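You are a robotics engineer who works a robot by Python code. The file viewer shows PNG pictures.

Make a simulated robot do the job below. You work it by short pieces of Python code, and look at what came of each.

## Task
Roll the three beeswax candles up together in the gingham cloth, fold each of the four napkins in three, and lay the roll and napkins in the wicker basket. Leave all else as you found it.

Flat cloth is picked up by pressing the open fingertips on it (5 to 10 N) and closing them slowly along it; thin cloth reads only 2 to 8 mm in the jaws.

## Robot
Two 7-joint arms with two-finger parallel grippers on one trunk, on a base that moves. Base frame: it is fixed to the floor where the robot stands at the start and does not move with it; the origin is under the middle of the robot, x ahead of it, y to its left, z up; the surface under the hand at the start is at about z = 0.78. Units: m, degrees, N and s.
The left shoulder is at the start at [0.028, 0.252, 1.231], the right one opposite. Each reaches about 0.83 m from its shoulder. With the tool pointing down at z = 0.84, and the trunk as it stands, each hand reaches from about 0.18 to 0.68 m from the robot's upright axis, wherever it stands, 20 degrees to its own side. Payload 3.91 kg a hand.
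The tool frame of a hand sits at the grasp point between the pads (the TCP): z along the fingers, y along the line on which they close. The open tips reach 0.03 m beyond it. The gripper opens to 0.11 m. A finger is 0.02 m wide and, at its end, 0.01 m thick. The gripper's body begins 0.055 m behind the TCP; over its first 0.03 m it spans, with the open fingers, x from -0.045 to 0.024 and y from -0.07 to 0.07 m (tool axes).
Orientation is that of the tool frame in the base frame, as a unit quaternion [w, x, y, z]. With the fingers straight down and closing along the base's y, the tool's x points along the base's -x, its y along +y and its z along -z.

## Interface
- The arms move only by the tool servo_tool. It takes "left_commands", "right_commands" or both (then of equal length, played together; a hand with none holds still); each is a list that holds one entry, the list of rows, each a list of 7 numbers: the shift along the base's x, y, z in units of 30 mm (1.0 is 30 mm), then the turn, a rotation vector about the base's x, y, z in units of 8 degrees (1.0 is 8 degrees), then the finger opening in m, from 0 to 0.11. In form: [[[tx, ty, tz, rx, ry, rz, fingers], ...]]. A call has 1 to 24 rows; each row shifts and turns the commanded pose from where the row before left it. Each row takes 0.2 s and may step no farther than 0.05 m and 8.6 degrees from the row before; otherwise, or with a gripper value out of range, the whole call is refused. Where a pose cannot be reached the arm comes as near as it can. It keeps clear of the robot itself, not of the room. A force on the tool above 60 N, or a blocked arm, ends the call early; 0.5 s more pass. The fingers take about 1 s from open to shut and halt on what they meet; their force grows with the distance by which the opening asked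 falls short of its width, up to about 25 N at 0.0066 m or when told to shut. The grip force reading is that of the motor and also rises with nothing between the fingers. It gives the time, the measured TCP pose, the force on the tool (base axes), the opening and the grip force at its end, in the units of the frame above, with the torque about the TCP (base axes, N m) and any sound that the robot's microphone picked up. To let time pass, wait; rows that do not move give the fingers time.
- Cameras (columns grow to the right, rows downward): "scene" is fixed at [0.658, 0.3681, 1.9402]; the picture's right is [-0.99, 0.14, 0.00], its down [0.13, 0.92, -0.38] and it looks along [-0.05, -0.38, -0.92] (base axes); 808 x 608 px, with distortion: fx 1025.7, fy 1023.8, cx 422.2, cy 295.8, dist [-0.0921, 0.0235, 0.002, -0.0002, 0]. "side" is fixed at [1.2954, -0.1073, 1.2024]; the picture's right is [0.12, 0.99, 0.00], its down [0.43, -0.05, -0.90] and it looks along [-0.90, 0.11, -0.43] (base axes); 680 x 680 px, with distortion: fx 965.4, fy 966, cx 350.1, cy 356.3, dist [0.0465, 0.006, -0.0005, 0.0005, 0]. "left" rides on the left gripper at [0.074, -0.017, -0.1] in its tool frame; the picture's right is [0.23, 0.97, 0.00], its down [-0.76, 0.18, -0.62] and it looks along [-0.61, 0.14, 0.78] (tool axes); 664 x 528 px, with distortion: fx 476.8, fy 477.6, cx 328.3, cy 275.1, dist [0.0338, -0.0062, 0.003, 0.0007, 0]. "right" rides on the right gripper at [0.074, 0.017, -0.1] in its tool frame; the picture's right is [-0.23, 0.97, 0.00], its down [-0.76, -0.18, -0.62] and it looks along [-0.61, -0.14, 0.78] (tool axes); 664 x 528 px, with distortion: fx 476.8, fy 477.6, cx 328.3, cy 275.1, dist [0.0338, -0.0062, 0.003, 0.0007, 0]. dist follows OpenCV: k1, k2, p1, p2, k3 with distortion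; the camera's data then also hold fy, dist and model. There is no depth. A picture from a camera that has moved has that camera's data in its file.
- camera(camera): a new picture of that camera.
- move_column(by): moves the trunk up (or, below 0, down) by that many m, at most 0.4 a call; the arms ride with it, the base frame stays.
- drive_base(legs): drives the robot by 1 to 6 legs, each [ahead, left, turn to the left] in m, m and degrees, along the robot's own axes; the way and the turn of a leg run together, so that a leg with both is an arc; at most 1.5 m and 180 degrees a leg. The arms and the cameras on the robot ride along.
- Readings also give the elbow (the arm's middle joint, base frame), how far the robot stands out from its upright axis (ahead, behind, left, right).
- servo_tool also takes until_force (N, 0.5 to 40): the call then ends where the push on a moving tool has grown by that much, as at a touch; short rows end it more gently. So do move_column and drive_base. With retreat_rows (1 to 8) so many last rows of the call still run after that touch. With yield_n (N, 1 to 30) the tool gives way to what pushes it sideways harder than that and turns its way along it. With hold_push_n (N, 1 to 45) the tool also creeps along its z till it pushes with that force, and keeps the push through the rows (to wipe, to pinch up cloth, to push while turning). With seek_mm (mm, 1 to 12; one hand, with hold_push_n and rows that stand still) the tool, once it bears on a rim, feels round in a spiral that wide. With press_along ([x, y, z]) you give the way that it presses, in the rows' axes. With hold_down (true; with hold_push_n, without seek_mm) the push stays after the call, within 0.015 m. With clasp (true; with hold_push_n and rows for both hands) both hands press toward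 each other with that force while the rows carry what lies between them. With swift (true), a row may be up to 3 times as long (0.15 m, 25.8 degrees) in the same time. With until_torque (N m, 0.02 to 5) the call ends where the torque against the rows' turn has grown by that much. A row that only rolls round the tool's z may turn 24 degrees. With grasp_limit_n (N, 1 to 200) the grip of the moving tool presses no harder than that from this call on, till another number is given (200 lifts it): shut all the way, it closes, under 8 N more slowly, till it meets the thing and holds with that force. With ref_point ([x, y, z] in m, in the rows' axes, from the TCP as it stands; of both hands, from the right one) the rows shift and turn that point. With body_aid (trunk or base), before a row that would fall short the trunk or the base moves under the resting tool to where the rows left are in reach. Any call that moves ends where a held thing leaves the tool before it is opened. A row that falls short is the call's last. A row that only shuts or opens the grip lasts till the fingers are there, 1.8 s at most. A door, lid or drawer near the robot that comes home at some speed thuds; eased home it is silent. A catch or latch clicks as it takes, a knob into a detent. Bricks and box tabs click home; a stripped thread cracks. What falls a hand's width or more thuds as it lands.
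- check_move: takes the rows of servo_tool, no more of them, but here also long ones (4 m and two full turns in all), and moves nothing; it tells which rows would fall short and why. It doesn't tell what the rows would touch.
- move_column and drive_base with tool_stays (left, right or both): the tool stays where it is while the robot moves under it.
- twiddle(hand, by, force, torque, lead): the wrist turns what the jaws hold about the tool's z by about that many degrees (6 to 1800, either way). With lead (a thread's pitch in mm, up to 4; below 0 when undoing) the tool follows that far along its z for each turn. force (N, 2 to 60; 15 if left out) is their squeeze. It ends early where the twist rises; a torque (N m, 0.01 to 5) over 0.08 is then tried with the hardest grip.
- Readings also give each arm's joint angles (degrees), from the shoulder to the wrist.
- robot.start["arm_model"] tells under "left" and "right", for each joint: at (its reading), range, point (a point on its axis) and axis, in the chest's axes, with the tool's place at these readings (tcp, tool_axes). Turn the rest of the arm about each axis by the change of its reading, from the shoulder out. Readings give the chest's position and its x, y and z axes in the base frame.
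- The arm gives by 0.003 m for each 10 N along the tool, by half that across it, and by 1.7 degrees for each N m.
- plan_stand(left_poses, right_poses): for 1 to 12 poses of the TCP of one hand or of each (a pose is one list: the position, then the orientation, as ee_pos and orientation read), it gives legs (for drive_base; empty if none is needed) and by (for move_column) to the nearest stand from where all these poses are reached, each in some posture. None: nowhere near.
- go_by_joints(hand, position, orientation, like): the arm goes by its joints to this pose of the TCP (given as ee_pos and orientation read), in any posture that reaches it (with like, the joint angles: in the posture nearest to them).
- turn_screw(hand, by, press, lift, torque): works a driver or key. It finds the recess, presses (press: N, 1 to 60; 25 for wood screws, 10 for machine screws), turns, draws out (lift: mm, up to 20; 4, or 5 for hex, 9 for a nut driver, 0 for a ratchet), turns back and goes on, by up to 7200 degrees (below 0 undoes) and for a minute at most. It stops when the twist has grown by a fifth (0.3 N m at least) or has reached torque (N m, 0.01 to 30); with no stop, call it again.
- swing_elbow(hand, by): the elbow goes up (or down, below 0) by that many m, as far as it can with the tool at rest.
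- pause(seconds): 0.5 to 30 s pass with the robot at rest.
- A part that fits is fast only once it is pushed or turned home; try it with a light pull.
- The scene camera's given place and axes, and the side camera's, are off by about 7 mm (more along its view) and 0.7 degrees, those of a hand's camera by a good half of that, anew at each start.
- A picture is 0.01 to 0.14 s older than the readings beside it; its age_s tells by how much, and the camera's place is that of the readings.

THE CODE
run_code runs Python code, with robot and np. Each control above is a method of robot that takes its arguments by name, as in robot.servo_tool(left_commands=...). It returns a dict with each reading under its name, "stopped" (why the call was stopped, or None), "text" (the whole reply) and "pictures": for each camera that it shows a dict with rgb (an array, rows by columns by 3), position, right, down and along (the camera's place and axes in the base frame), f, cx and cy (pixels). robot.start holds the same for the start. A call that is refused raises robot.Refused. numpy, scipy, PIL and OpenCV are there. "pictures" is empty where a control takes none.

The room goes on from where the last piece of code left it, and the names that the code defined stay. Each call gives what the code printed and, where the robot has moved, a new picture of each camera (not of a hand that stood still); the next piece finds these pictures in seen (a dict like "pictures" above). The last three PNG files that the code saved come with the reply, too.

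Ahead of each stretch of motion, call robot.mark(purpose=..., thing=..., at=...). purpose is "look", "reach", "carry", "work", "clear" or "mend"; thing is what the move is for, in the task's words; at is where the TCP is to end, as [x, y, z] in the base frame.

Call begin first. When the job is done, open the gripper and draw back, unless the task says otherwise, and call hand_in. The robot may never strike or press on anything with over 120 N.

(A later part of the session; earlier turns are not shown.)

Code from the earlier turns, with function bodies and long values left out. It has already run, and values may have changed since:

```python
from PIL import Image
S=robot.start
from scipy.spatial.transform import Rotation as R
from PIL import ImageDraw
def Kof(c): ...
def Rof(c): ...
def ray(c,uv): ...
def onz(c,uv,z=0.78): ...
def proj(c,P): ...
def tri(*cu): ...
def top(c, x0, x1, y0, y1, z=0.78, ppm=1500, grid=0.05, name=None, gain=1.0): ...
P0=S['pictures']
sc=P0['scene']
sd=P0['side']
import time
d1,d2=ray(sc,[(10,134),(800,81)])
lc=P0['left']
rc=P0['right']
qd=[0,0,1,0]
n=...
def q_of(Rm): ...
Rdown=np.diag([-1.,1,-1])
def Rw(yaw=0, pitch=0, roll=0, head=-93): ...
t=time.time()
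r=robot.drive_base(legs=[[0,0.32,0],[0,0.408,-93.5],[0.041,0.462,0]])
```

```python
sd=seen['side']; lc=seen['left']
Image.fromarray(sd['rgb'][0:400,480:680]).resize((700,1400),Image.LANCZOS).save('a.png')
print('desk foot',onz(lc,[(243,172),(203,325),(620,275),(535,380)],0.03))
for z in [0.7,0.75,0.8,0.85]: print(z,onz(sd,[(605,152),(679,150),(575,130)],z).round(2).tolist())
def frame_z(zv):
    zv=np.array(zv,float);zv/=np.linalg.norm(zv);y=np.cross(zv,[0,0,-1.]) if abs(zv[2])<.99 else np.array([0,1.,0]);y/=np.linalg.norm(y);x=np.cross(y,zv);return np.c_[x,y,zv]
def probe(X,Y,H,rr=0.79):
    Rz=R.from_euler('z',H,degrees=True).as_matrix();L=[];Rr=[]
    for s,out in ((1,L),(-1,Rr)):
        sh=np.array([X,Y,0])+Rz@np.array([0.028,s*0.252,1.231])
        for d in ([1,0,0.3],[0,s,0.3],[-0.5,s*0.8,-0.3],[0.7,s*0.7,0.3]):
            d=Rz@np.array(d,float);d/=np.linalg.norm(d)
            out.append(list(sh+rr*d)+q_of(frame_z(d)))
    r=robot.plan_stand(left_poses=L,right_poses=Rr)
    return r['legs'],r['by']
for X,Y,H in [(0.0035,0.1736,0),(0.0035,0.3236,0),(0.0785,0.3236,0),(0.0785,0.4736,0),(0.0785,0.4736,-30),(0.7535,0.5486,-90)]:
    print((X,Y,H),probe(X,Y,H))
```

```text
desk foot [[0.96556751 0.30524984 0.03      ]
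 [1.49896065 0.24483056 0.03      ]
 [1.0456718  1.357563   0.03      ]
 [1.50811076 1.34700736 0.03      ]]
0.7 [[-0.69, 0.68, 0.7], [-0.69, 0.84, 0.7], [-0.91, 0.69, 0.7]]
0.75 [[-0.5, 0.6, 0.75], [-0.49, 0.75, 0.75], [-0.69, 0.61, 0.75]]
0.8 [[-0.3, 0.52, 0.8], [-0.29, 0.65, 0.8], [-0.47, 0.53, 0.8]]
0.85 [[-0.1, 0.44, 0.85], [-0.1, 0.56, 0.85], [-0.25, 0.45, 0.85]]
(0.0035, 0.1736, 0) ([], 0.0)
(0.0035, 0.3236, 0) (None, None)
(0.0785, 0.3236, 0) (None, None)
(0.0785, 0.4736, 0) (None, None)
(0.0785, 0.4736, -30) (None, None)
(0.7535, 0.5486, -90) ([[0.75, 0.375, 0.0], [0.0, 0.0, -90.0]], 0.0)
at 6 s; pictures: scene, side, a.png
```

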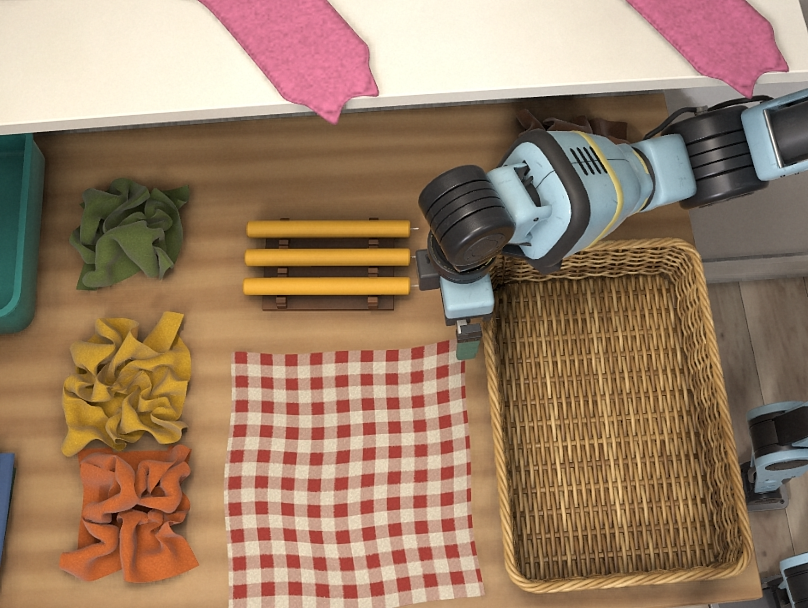

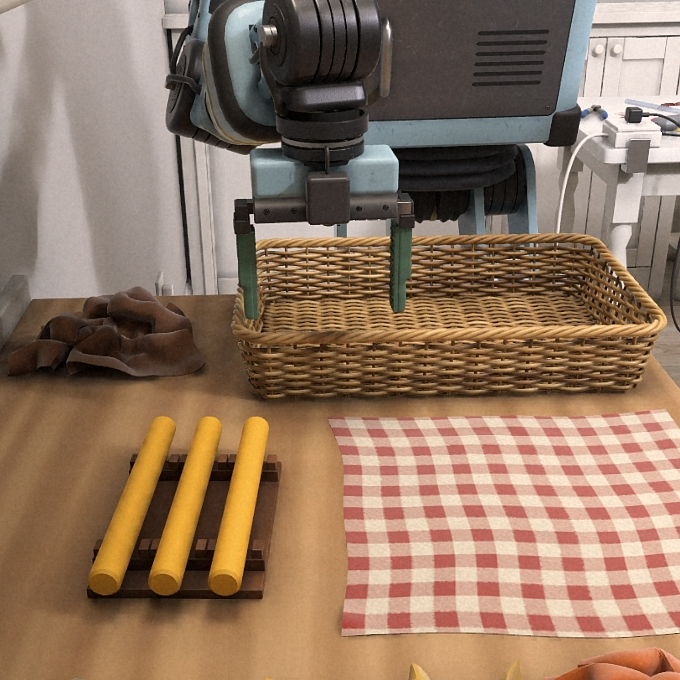

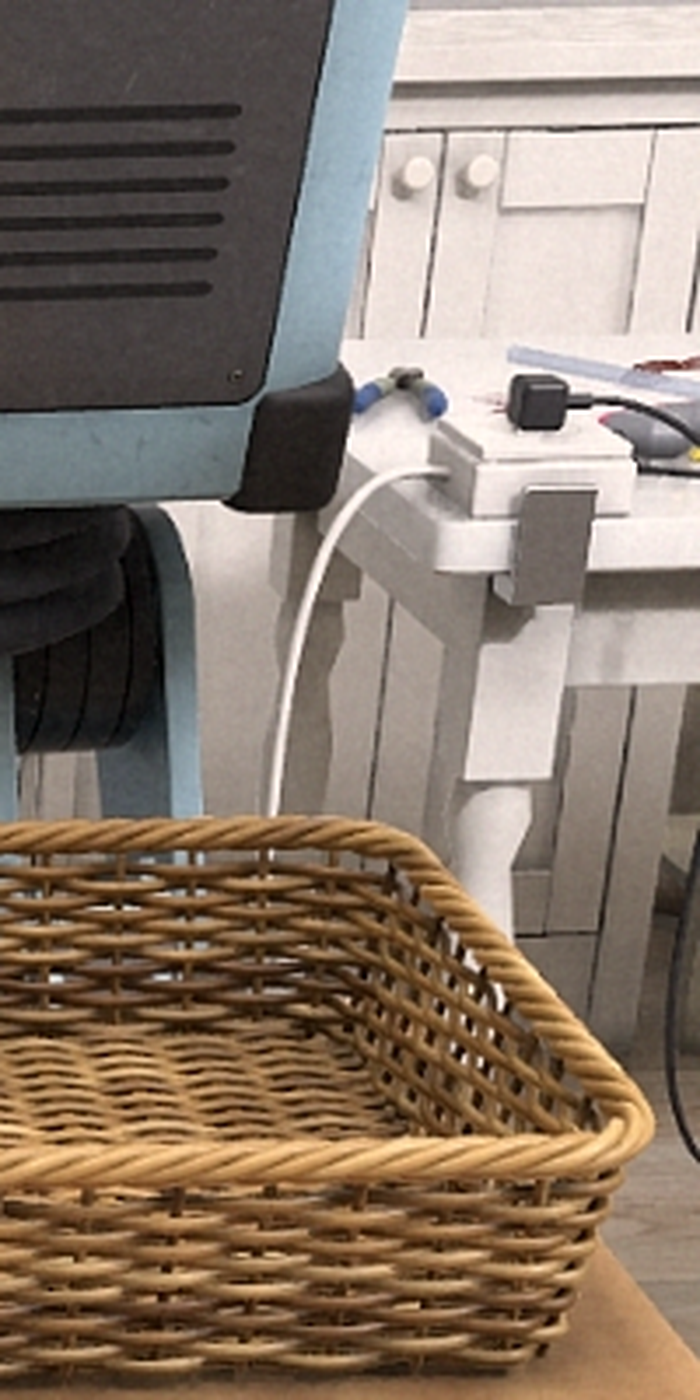

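```python
x0,y0=0.0035,0.1736
t=time.time()
def free(i,j,H):
    l,b=probe(x0+0.075*i,y0+0.075*j,H,rr=0.80)
    if l is None: return '#'
    dx=sum(a[0] for a in l);dy=sum(a[1] for a in l);dh=sum(a[2] for a in l)
    return '.' if abs(dx-0.075*i)<.01 and abs(dy-0.075*j)<.01 and abs(dh-H)<1 else '?'
js=list(range(12,-3,-1))
for H in [0,-30,-60,-90]:
    print('H',H,' y:',' '.join(f'{y0+0.075*j:4.2f}'[:4] for j in js))
    for i in range(12,-7,-1):
        print(f'x={x0+0.075*i:5.2f}  ',' '.join(f'  {free(i,j,H)} ' for j in js))
    print(time.time()-t)
```

```text
H 0  y: 1.07 1.00 0.92 0.85 0.77 0.70 0.62 0.55 0.47 0.40 0.32 0.25 0.17 0.10 0.02
x= 0.90     #    #    #    #    #    #    #    #    #    #    #    #    #    #    # 
x= 0.83     #    #    #    #    #    #    #    #    #    #    #    #    #    #    # 
x= 0.75     #    #    #    #    #    #    #    #    #    #    #    #    #    #    # 
x= 0.68     #    #    #    #    #    #    #    #    #    #    #    #    #    #    # 
x= 0.60     #    #    #    #    #    #    #    #    #    #    #    #    #    #    # 
x= 0.53     #    #    #    #    #    #    #    #    #    #    #    #    #    #    # 
x= 0.45     #    #    #    #    #    #    #    #    #    #    #    #    #    #    # 
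x= 0.38     #    #    #    #    #    #    #    #    #    #    #    #    #    #    # 
x= 0.30     #    #    #    #    #    #    #    #    #    #    #    #    #    #    # 
x= 0.23     #    #    #    #    #    #    #    #    #    #    #    #    #    #    # 
x= 0.15     #    #    #    #    #    #    #    #    #    #    #    #    #    #    # 
x= 0.08     #    #    #    #    #    #    #    #    #    #    #    #    #    #    # 
x= 0.00     #    #    #    #    #    #    #    #    #    #    #    #    #    #    # 
x=-0.07     #    #    #    #    #    #    #    #    #    #    #    #    #    #    # 
x=-0.15     #    #    #    #    #    #    #    #    #    #    #    #    #    #    # 
x=-0.22     #    #    #    #    #    #    #    #    #    #    #    #    #    #    # 
x=-0.30     #    #    #    #    #    #    #    #    #    #    #    #    #    #    # 
x=-0.37     #    #    #    #    #    #    #    #    #    #    #    #    #    #    # 
x=-0.45     #    #    #    #    #    #    #    #    #    #    #    #    #    #    # 
34.020904541015625
H -30  y: 1.07 1.00 0.92 0.85 0.77 0.70 0.62 0.55 0.47 0.40 0.32 0.25 0.17 0.10 0.02
x= 0.90     #    #    #    #    #    #    #    #    #    #    #    #    #    #    # 
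x= 0.83     #    #    #    #    #    #    #    #    #    #    #    #    #    #    # 
x= 0.75     #    #    #    #    #    #    #    #    #    #    #    #    #    #    # 
x= 0.68     #    #    #    #    #    #    #    #    #    #    #    #    #    #    # 
x= 0.60     #    #    #    #    #    #    #    #    #    #    #    #    #    #    # 
x= 0.53     #    #    #    #    #    #    #    #    #    #    #    #    #    #    # 
x= 0.45     #    #    #    #    #    #    #    #    #    #    #    #    #    #    # 
x= 0.38     #    #    #    #    #    #    #    #    #    #    #    #    #    #    # 
x= 0.30     #    #    #    #    #    #    #    #    #    #    #    #    #    #    # 
x= 0.23     #    #    #    #    #    #    #    #    #    #    #    #    #    #    # 
x= 0.15     #    #    #    #    #    #    #    #    #    #    #    #    #    #    # 
x= 0.08     #    #    #    #    #    #    #    #    #    #    #    #    #    #    # 
x= 0.00     #    #    #    #    #    #    #    #    #    #    #    #    #    #    # 
x=-0.07     #    #    #    #    #    #    #    #    #    #    #    #    #    #    # 
x=-0.15     #    #    #    #    #    #    #    #    #    #    #    #    #    #    # 
x=-0.22     #    #    #    #    #    #    #    #    #    #    #    #    #    #    # 
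x=-0.30     #    #    #    #    #    #    #    #    #    #    #    #    #    #    # 
x=-0.37     #    #    #    #    #    #    #    #    #    #    #    #    #    #    # 
x=-0.45     #    #    #    #    #    #    #    #    #    #    #    #    #    #    # 
66.77873349189758
H -60  y: 1.07 1.00 0.92 0.85 0.77 0.70 0.62 0.55 0.47 0.40 0.32 0.25 0.17 0.10 0.02
x= 0.90     #    #    #    #    #    #    #    #    #    #    #    #    #    #    # 
x= 0.83     #    #    #    #    #    #    #    #    #    #    #    #    #    #    # 
x= 0.75     #    #    #    #    #    #    #    #    #    #    #    #    #    #    # 
x= 0.68     #    #    #    #    #    #    #    #    #    #    #    #    #    #    # 
x= 0.60     #    #    #    #    #    #    #    #    #    #    #    #    #    #    # 
x= 0.53     #    #    #    #    #    #    #    #    #    #    #    #    #    #    # 
x= 0.45     #    #    #    #    #    #    #    #    #    #    #    #    #    #    # 
x= 0.38     #    #    #    #    #    #    #    #    #    #    #    #    #    #    # 
x= 0.30     #    #    #    #    #    #    #    #    #    #    #    #    #    #    # 
x= 0.23     #    #    #    #    #    #    #    #    #    #    #    #    #    #    # 
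x= 0.15     #    #    #    #    #    #    #    #    #    #    #    #    #    #    # 
x= 0.08     #    #    #    #    #    #    #    #    #    #    #    #    #    #    # 
x= 0.00     #    #    #    #    #    #    #    #    #    #    #    #    #    #    # 
x=-0.07     #    #    #    #    #    #    #    #    #    #    #    #    #    #    # 
x=-0.15     #    #    #    #    #    #    #    #    #    #    #    #    #    #    # 
x=-0.22     #    #    #    #    #    #    #    #    #    #    #    #    #    #    # 
x=-0.30     #    #    #    #    #    #    #    #    #    #    #    #    #    #    # 
x=-0.37     #    #    #    #    #    #    #    #    #    #    #    #    #    #    # 
x=-0.45     #    #    #    #    #    #    #    #    #    #    #    #    #    #    # 
99.90659999847412
H -90  y: 1.07 1.00 0.92 0.85 0.77 0.70 0.62 0.55 0.47 0.40 0.32 0.25 0.17 0.10 0.02
x= 0.90     #    #    #    #    #    #    #    #    #    #    #    #    #    #    # 
x= 0.83     #    #    #    #    #    #    #    #    #    #    #    #    #    #    # 
x= 0.75     #    #    #    #    #    #    #    #    #    #    #    #    #    #    # 
x= 0.68     #    #    #    #    #    #    #    #    #    #    #    #    #    #    # 
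x= 0.60     #    #    #    #    #    #    #    #    #    #    #    #    #    #    # 
x= 0.53     #    #    #    #    #    #    #    #    #    #    #    #    #    #    # 
x= 0.45     #    #    #    #    #    #    #    #    #    #    #    #    #    #    # 
x= 0.38     #    #    #    #    #    #    #    #    #    #    #    #    #    #    # 
x= 0.30     #    #    #    #    #    #    #    #    #    #    #    #    #    #    # 
x= 0.23     #    #    #    #    #    #    #    #    #    #    #    #    #    #    # 
x= 0.15     #    #    #    #    #    #    #    #    #    #    #    #    #    #    # 
x= 0.08     #    #    #    #    #    #    #    #    #    #    #    #    #    #    # 
x= 0.00     #    #    #    #    #    #    #    #    #    #    #    #    #    #    # 
x=-0.07     #    #    #    #    #    #    #    #    #    #    #    #    #    #    # 
x=-0.15     #    #    #    #    #    #    #    #    #    #    #    #    #    #    # 
x=-0.22     #    #    #    #    #    #    #    #    #    #    #    #    #    #    # 
x=-0.30     #    #    #    #    #    #    #    #    #    #    #    #    #    #    # 
x=-0.37     #    #    #    #    #    #    #    #    #    #    #    #    #    #    # 
x=-0.45     #    #    #    #    #    #    #    #    #    #    #    #    #    #    # 
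132.44831895828247
at 6 s; pictures: scene, side
```

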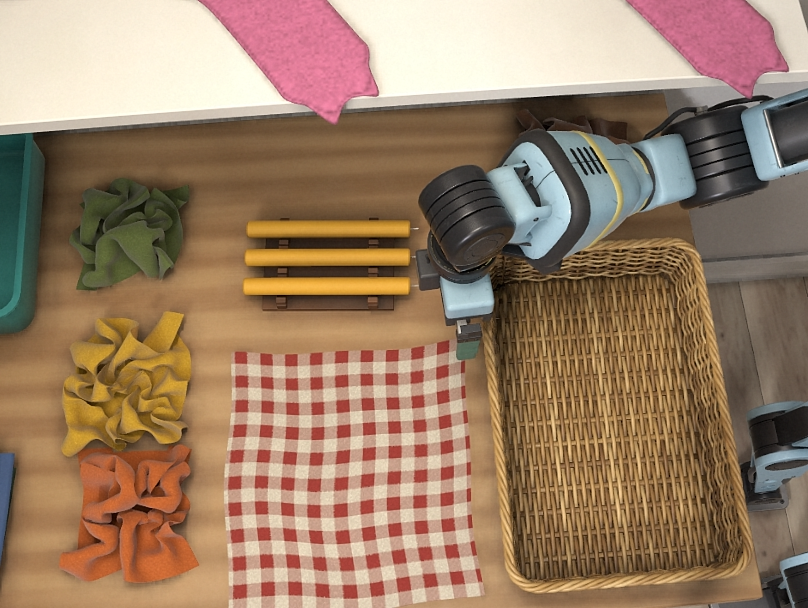

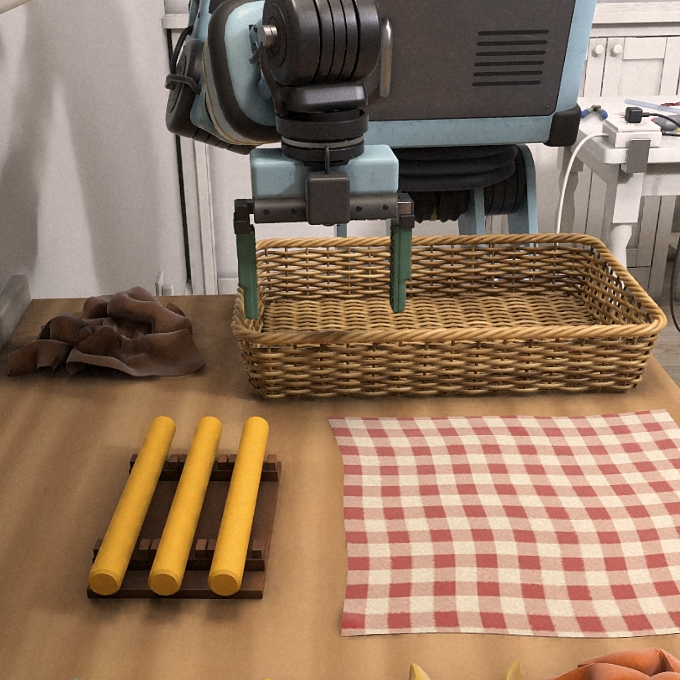

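```python
def free(i,j,H,rr=0.78):
    l,b=probe(x0+0.075*i,y0+0.075*j,H,rr=rr)
    if l is None: return '#'
    dx=sum(a[0] for a in l);dy=sum(a[1] for a in l);dh=sum(a[2] for a in l)
    return '.' if abs(dx-0.075*i)<.01 and abs(dy-0.075*j)<.01 and abs(dh-H)<1 else '?'
print(free(0,0,0),free(10,5,-90))
js=list(range(12,-3,-1))
for H in [0,-30,-60,-90]:
    print('H',H,'y from',round(y0+0.075*js[0],2),'to',round(y0+0.075*js[-1],2))
    for i in range(12,-7,-1):
        print(f'x={x0+0.075*i:5.2f}  ',' '.join(free(i,j,H) for j in js))
```

```text
. .
H 0 y from 1.07 to 0.02
x= 0.90   . . . . . . . # # # # # # # #
x= 0.83   . . . . . . . # # # # # # # #
x= 0.75   . . . . . . . . # # # # # # #
x= 0.68   . . . . . . . . . # # # # # #
x= 0.60   . . . . . . . . . # # # # # #
x= 0.53   . . . . . . . . # # # # # # #
x= 0.45   . . . . . . . . # # # # # # #
x= 0.38   . . . . . . . # # # # # # # #
x= 0.30   . . . . . . . # # # # # # # #
x= 0.23   . . . . . . . # # # # # # # #
x= 0.15   . . . . . . . . # # # # # # #
x= 0.08   . . . . . . . . # # # # # # #
x= 0.00   . . . . . . . . . . # # . . .
x=-0.07   . . . . . . . . . . . . . . .
x=-0.15   . . . . . . . . . . . . . . .
x=-0.22   . . . . . . . . . . . . . . .
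x=-0.30   # . . # # # # # . . . . . . .
x=-0.37   # # # # # # # # # . . . . . .
x=-0.45   # # # # # # # # # # . . . . .
H -30 y from 1.07 to 0.02
x= 0.90   . . . . . . . # # # # # # # #
x= 0.83   . . . . . . . # # # # # # # #
x= 0.75   . . . . . . . . # # # # # # #
x= 0.68   . . . . . . . . . # # # # # #
x= 0.60   . . . . . . . . . # # # # # #
x= 0.53   . . . . . . . . # # # # # # #
x= 0.45   . . . . . . . . # # # # # # #
x= 0.38   . . . . . . . # # # # # # # #
x= 0.30   . . . . . . . # # # # # # # #
x= 0.23   . . . . . . . # # # # # # # #
x= 0.15   . . . . . . . . # # # # # # #
x= 0.08   . . . . . . . . # # # # # # #
x= 0.00   . . . . . . . . . . # # # . .
x=-0.07   . . . . . . . . . . . . . . .
x=-0.15   . . . . . . . . . . . . . . .
x=-0.22   . . . . . . . . . . . . . . .
x=-0.30   # # # # # # # # # . . . . . .
x=-0.37   # # # # # # # # # . . . . . .
x=-0.45   # # # # # # # # # # . . . . .
H -60 y from 1.07 to 0.02
x= 0.90   # # # # # # # # # # # # # # #
x= 0.83   . . . . . . . # # # # # # # #
x= 0.75   . . . . . . . . # # # # # # #
x= 0.68   . . . . . . . . . . # # # # #
x= 0.60   . . . . . . . . . . # # # # #
x= 0.53   . . . . . . . . # # # # # # #
x= 0.45   . . . . . . . . # # # # # # #
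x= 0.38   . . . . . . . # # # # # # # #
x= 0.30   . . . . . . . # # # # # # # #
x= 0.23   . . . . . . . # # # # # # # #
x= 0.15   . . . . . . . . # # # # # # #
x= 0.08   . . . . . . . . # # # # # # #
x= 0.00   . . . . . . . . . . # # # . .
x=-0.07   . . . . . . . . . . . . . . .
x=-0.15   . . . . . . . . . . . . . . .
x=-0.22   . . . . . . . . . . . . . . .
x=-0.30   # # # # # # # # . . . . . . .
x=-0.37   # # # # # # # # # # . . . . .
x=-0.45   # # # # # # # # # # . . . . .
H -90 y from 1.07 to 0.02
x= 0.90   # # # # # # # # # # # # # # #
x= 0.83   . # # # # # # # # # # # # # #
x= 0.75   . . . . . . . . # # # # # # #
x= 0.68   . . . . . . . . . . . # # # #
x= 0.60   . . . . . . . . . . # # # # #
x= 0.53   . . . . . . . . # # # # # # #
x= 0.45   . . . . . . . . # # # # # # #
x= 0.38   . . . . . . . # # # # # # # #
x= 0.30   . . . . . . . # # # # # # # #
x= 0.23   . . . . . . . # # # # # # # #
x= 0.15   . . . . . . . . # # # # # # #
x= 0.08   . . . . . . . . # # # # # # #
x= 0.00   . . . . . . . . . . # # # . .
x=-0.07   . . . . . . . . . . . . . . .
x=-0.15   . . . . . . . . . . . . . . .
x=-0.22   . . . . . . . . . . . . . . .
x=-0.30   # # # # # # # # . . . . . . .
x=-0.37   # # # # # # # # # . . . . . .
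x=-0.45   # # # # # # # # # # . . . . .
at 6 s; pictures: scene, side
```

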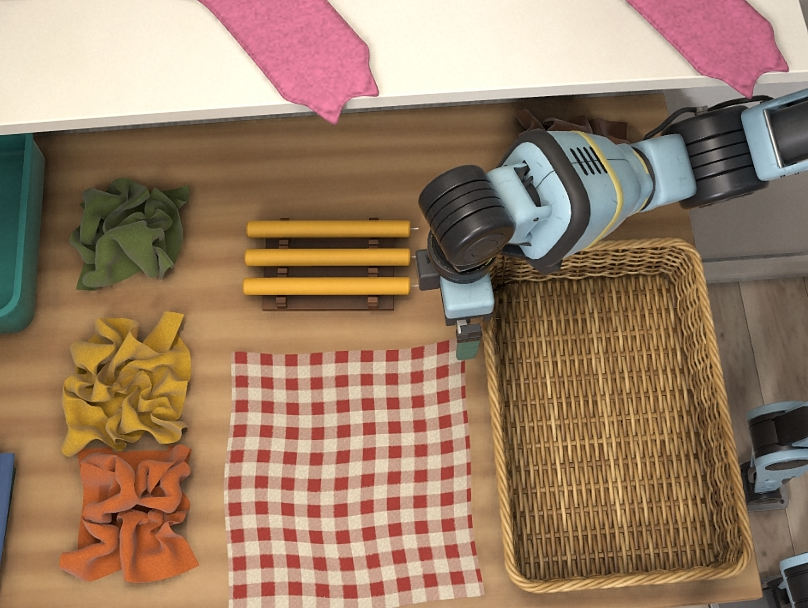

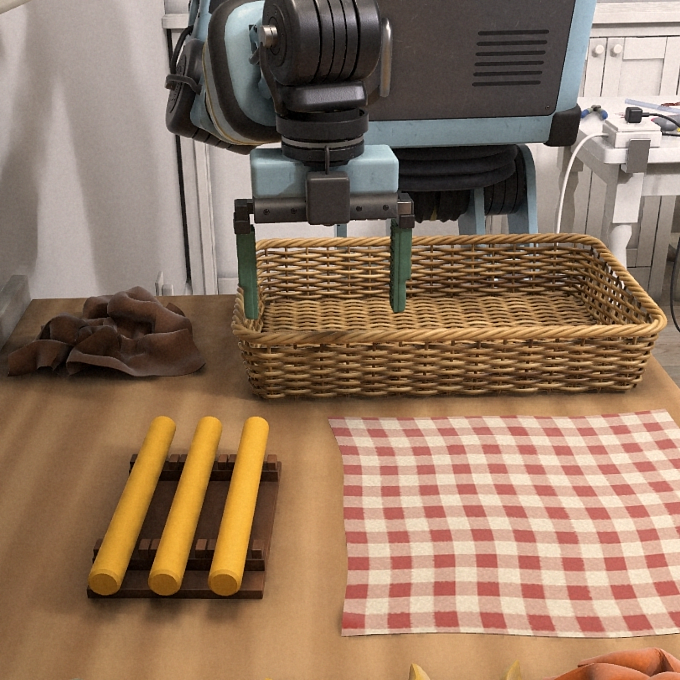

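```python
robot.mark(purpose="reach",thing="beeswax candles",at=[0.45,-0.04,0.916])
h=np.radians(-93.5); d=np.array([0.70-0.312,0.50-0.645])
a=d@[np.cos(h),np.sin(h)]; l=d@[-np.sin(h),np.cos(h)]
t=time.time()
r=robot.drive_base(legs=[[-0.08,0.106,0],[0,0.597,-93.5],[float(a),float(l),0]])
print(r['text'],time.time()-t)
last=r
```

```text
time_s: 16.5
left_ee_pos: [0.8887, -0.0223, 0.9732]
left_orientation: [-0.001, 0.737, 0.676, 0.0]
left_contact_force: [0.1, 0.0, -0.1]
left_wrist_torque: [0.02, 0.02, -0.01]
left_gripper_width: 0.11
left_finger_force: 0.1
left_joint angles: [88.0, 43.0, -79.0, 96.9, 78.4, -91.2, 52.2]
left_elbow: [1.1301, 0.169, 1.1629]
right_ee_pos: [0.4343, -0.0491, 0.9165]
right_orientation: [-0.003, 0.735, 0.678, 0.001]
right_contact_force: [-0.1, -0.1, 0.3]
right_wrist_torque: [0.02, -0.01, 0.0]
right_gripper_width: 0.11
right_finger_force: 0.0
right_joint angles: [57.4, 9.8, -20.1, 75.2, 22.5, -113.7, 18.0]
right_elbow: [0.3768, 0.2379, 1.01]
trunk travel left (down, up): [-0.484, 0.03]
robot x, y, heading: [0.6973, 0.4836, -94.4]
stands out: [0.6, 0.28, 0.53, 0.37]
chest position: [0.6973, 0.478, 1.2363]
chest axes: [[-0.0778, -0.966, -0.2466], [0.9968, -0.08, -0.001], [-0.0187, -0.2458, 0.9691]]
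stops so far: 1
cut short: leg 2 5.655005216598511
at 17 s; pictures: scene, right, left, side
```

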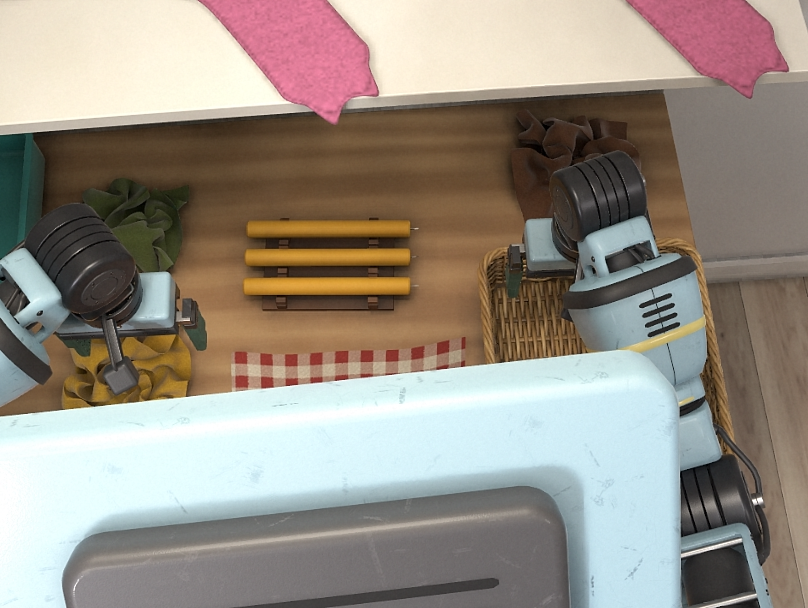

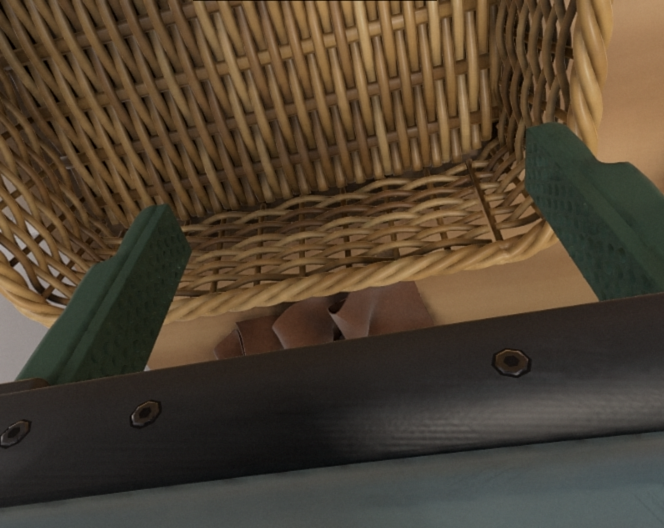

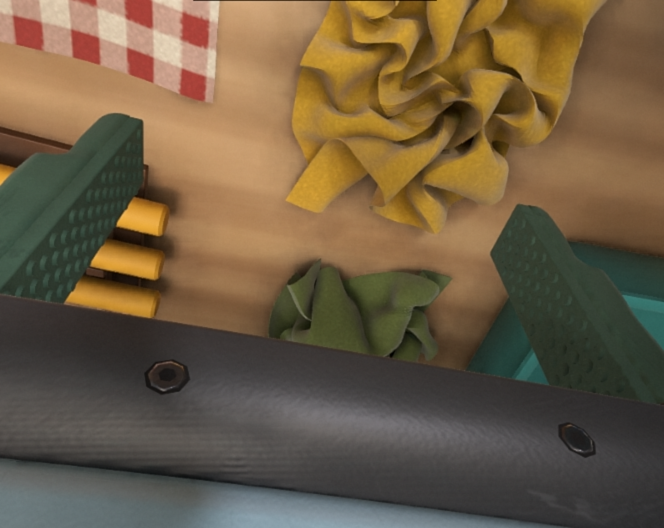

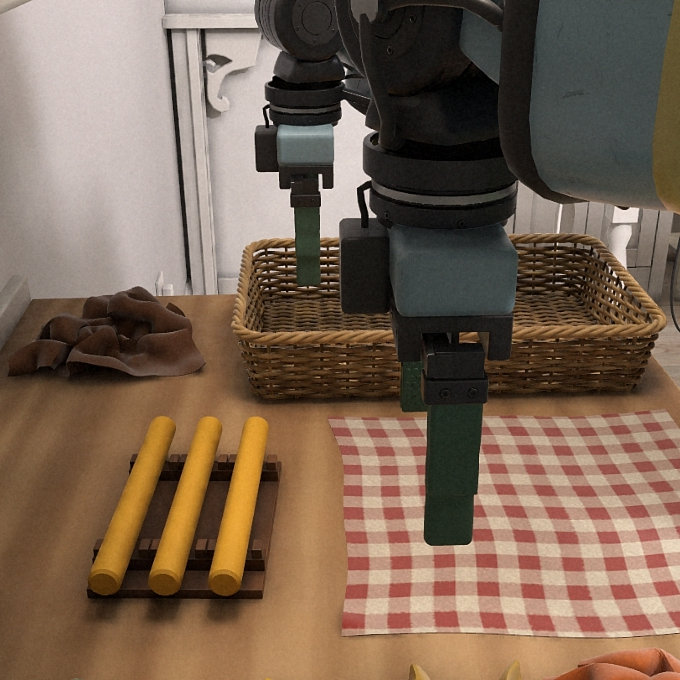

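```python
def Rq(q): return R.from_quat([q[1],q[2],q[3],q[0]]).as_matrix()
def pose(r,h): return np.array(r[h+'_ee_pos'],float),Rq(r[h+'_orientation'])
def crop(c,box,s=4,pts=None,gain=1.0):
    x0,y0,x1,y1=box
    a=np.clip(c['rgb'][y0:y1,x0:x1].astype(float)*gain,0,255).astype(np.uint8)
    I=Image.fromarray(a).resize((int((x1-x0)*s),int((y1-y0)*s)),Image.BICUBIC); D=ImageDraw.Draw(I,'RGBA')
    st=10 if s>=5 else (20 if s>=3 else 50)
    for u in range((x0//st+1)*st,x1,st): D.line([((u-x0+.5)*s,0),((u-x0+.5)*s,6)],fill='cyan'); D.text(((u-x0+.5)*s+2,6),str(u),fill='cyan')
    for v in range((y0//st+1)*st,y1,st): D.line([(0,(v-y0+.5)*s),(6,(v-y0+.5)*s)],fill='cyan'); D.text((8,(v-y0+.5)*s-5),str(v),fill='cyan')
    if pts is not None:
        for u,v in np.array(pts).reshape(-1,2):
            a,b=(u-x0+.5)*s,(v-y0+.5)*s; D.ellipse([a-3,b-3,a+3,b+3],outline='magenta',width=2)
    return I
def hcat(ims):
    W=sum(i.width for i in ims);H=max(i.height for i in ims);O=Image.new('RGB',(W,H));x=0
    for i in ims: O.paste(i,(x,0));x+=i.width
    return O
def vcat(ims):
    W=max(i.width for i in ims);H=sum(i.height for i in ims);O=Image.new('RGB',(W,H));y=0
    for i in ims: O.paste(i,(0,y));y+=i.height
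    return O
def tips(r,h,w=None):
    p,Rm=pose(r,h); w=r[h+'_gripper_width'] if w is None else w
    return np.array([p+Rm@np.array([x,s*(w/2+t),0.03]) for s in(-1,1) for x in(-.01,.01) for t in(0,.01)])
out=[]
for h,bx in (('right',[(110,180,230,300),(500,100,620,220)]),('left',[(70,90,190,210),(460,180,580,300)])):
    c=P0[h]; uv=proj(c,tips(S,h)); print(h,uv.round(1).tolist())
    out.append(hcat([crop(c,b,6,uv,1.6) for b in bx]))
vcat(out).save('a.png')
sc=P0['scene']; sd=P0['side']
vcat([crop(sc,(230,205,430,320),6),crop(sd,(70,400,300,610),5)]).save('b.png')
crop(P0['right'],(370,110,640,340),5).save('c.png')
```

```text
right [[176.0, 261.4], [148.5, 266.8], [148.9, 211.5], [119.4, 217.8], [510.8, 195.6], [545.2, 188.8], [511.3, 133.7], [549.0, 125.6]]
left [[145.5, 195.7], [111.4, 189.0], [145.1, 134.3], [107.7, 126.2], [478.3, 261.1], [505.6, 266.5], [505.1, 211.5], [534.5, 217.7]]
at 17 s; pictures: a.png, b.png, c.png
```

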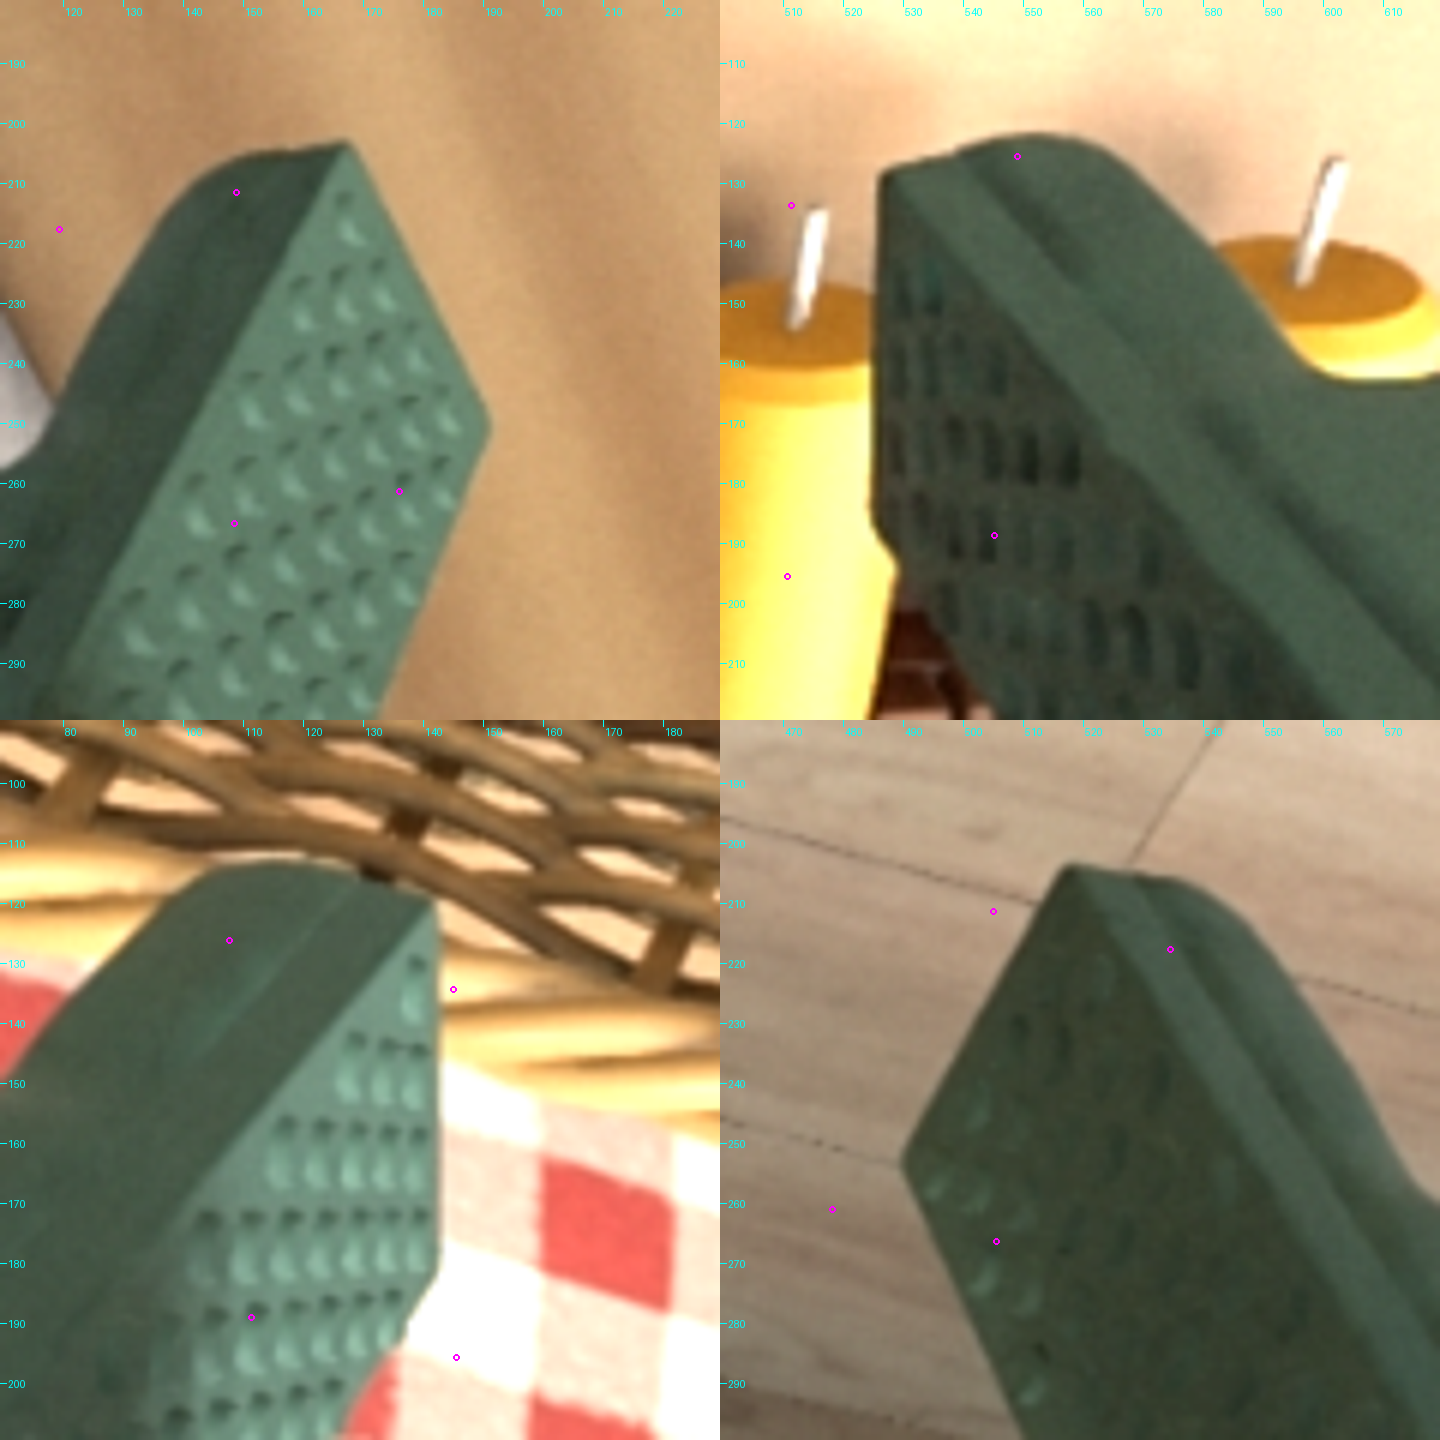

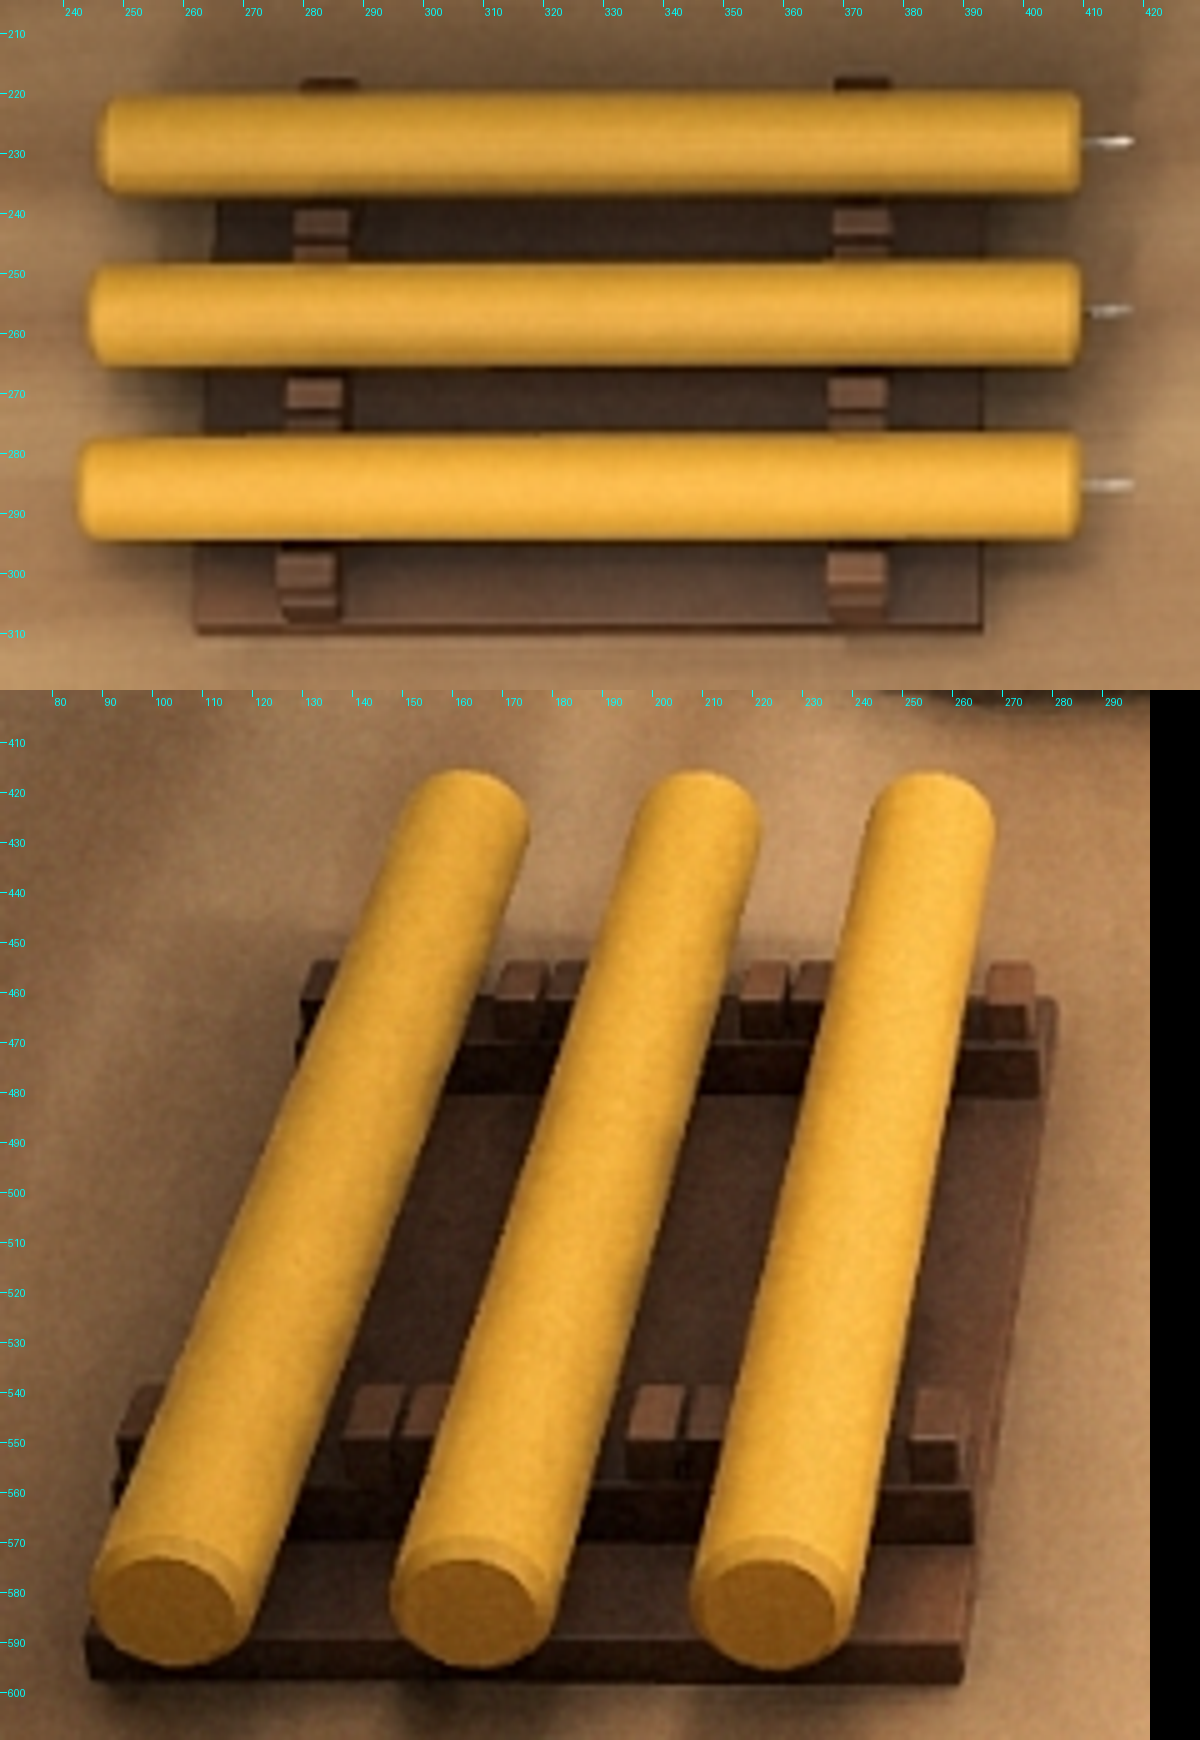

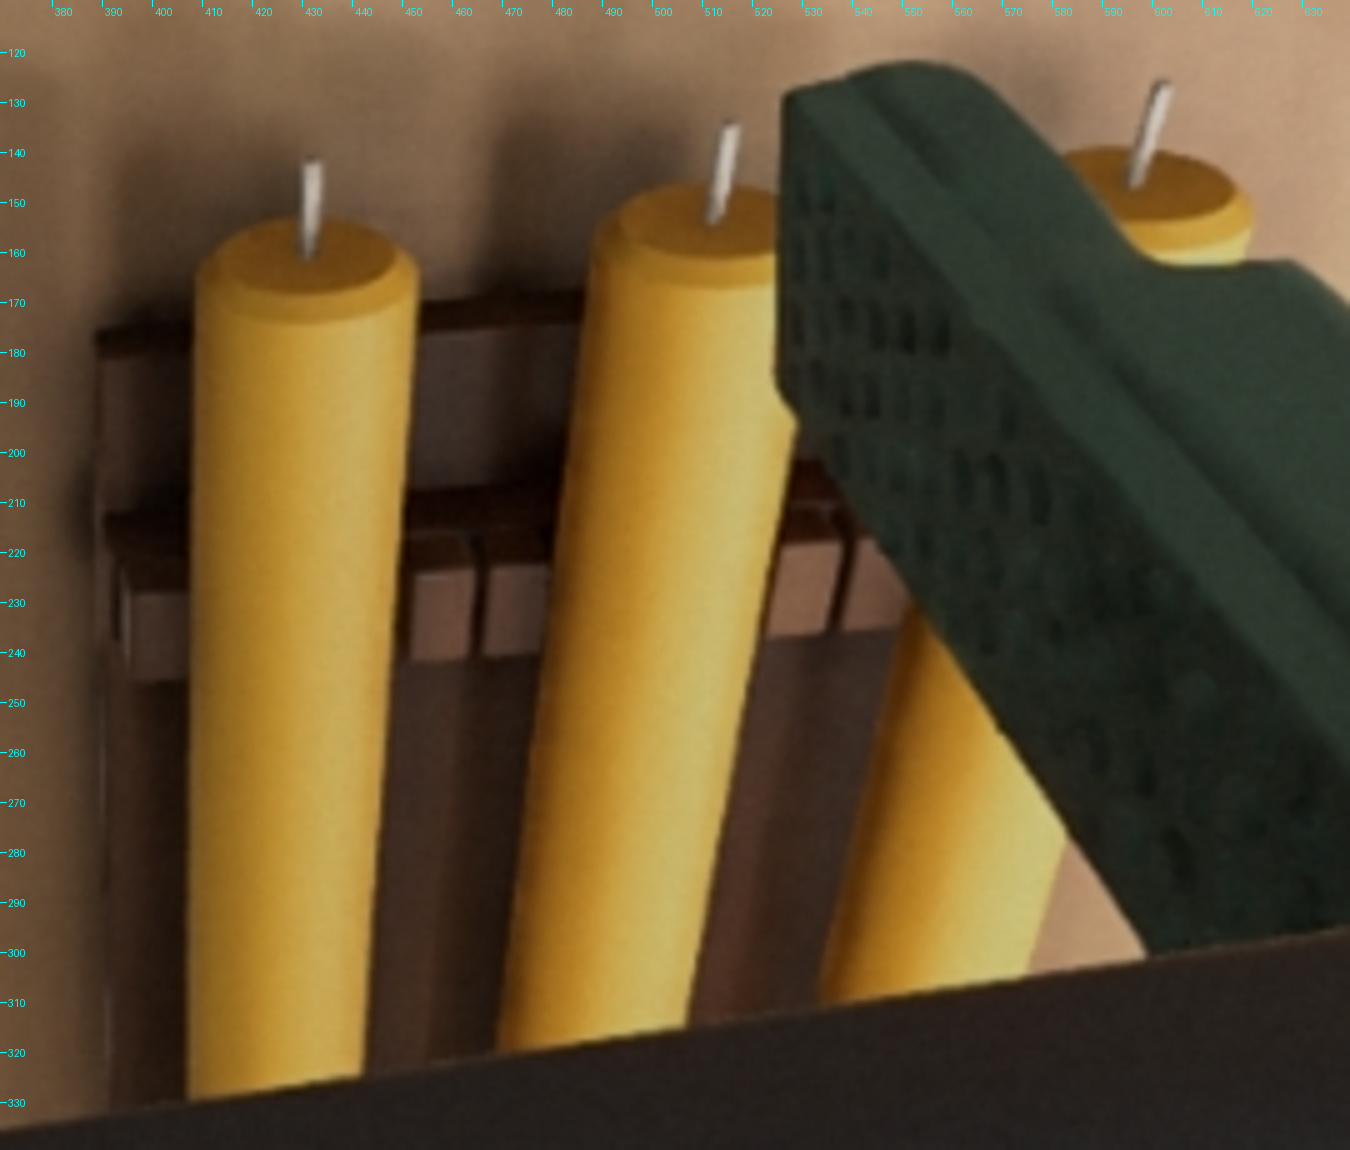

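```python
from scipy.optimize import least_squares
def adj(c,p):
    # p: shift (3, camera axes) and turn (3, rad, camera axes)
    Rc=Rof(c); u,_,vt=np.linalg.svd(Rc); Rc=u@vt
    d=dict(c); d['position']=np.array(c['position'])+Rc.T@np.array(p[:3])
    Rn=R.from_rotvec(p[3:6]).as_matrix().T@Rc
    d['right'],d['down'],d['along']=Rn; return d
CAL={k:np.zeros(6) for k in ('left','right','scene','side')}
obs={'right':[(191.3,251),(167.5,203),(524.5,186.5),(526,128)],'left':[(143,181.5),(142.5,119),(489.5,254),(517,203)]}
PAD=np.array([[-.01,-.055,.03],[.01,-.055,.03],[-.01,.055,.03],[.01,.055,.03]])
for h in obs:
    p,Rm=pose(S,h); W=p+PAD@Rm.T
    f=lambda x: np.r_[((proj(adj(P0[h],x),W)-obs[h])/1.0).ravel(),x[:3]/0.004,x[3:]/np.radians(0.4)]
    s=least_squares(f,np.zeros(6),x_scale=0.001); CAL[h]=s.x; print(h,(s.x[:3]*1000).round(1),np.degrees(s.x[3:]).round(2),s.fun[:8].round(1))
def C(name,src=None):
    src=seen if src is None else src
    return adj(src[name],CAL[name])
P2=dict(seen); R2=last
rc0=C('right',P0); lc2=C('left',P2)
print('wick base c1',tri((rc0,(431,161)),(P0['scene'],(409.5,228))))
print('wick base c2',tri((rc0,(512.5,154)),(P0['scene'],(409.5,256.3))))
print('wick base c3',tri((rc0,(596.5,146.5)),(P0['scene'],(409.5,285.2))))
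for a,b in [((246,228.6),(103.5,583.5)),((244.3,257),(163.7,583.5)),((242.6,285.8),(224,584))]:
    print('foot',tri((P0['scene'],a),(P0['side'],b)))
print('cloth corner',tri((lc2,(214,101)),(P0['scene'],(232.5,352))),tri((lc2,(214,101)),(P0['side'],(342,635))))
print('diam',17.8/1025*np.linalg.norm(np.array([.7,-.15,.815])-P0['scene']['position']))
```

```text
right [-4.7  2.4 -2.3] [-0.23 -0.02 -0.26] [ 0.9  1.1 -0.5 -0.7 -0.5  1.5  0.1 -1.5]
left [-1.1  2.   5.8] [-0.14 -0.1  -0.39] [ 0.2  1.7  0.2 -1.  -1.1  0.3  0.6 -0.8]
wick base c1 (array([ 0.59417878, -0.18453225,  0.80273865]), [0.0033, 0.0033])
wick base c2 (array([ 0.59905956, -0.14630482,  0.80351487]), [0.0034, 0.0034])
wick base c3 (array([ 0.60395098, -0.10837125,  0.80390934]), [0.0034, 0.0034])
foot (array([ 0.7955591 , -0.20506229,  0.81537911]), [0.0027, 0.0027])
foot (array([ 0.80039185, -0.16761109,  0.8152917 ]), [0.0024, 0.0024])
foot (array([ 0.80523088, -0.13029904,  0.81503367]), [0.0023, 0.0023])
cloth corner (array([ 0.82523109, -0.05587047,  0.79580289]), [0.0018, 0.0018]) (array([ 0.82352753, -0.05750979,  0.78262338]), [0.0014, 0.0014])
diam 0.02152431991445154
at 17 s; pictures: none, as the robot has not moved
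```

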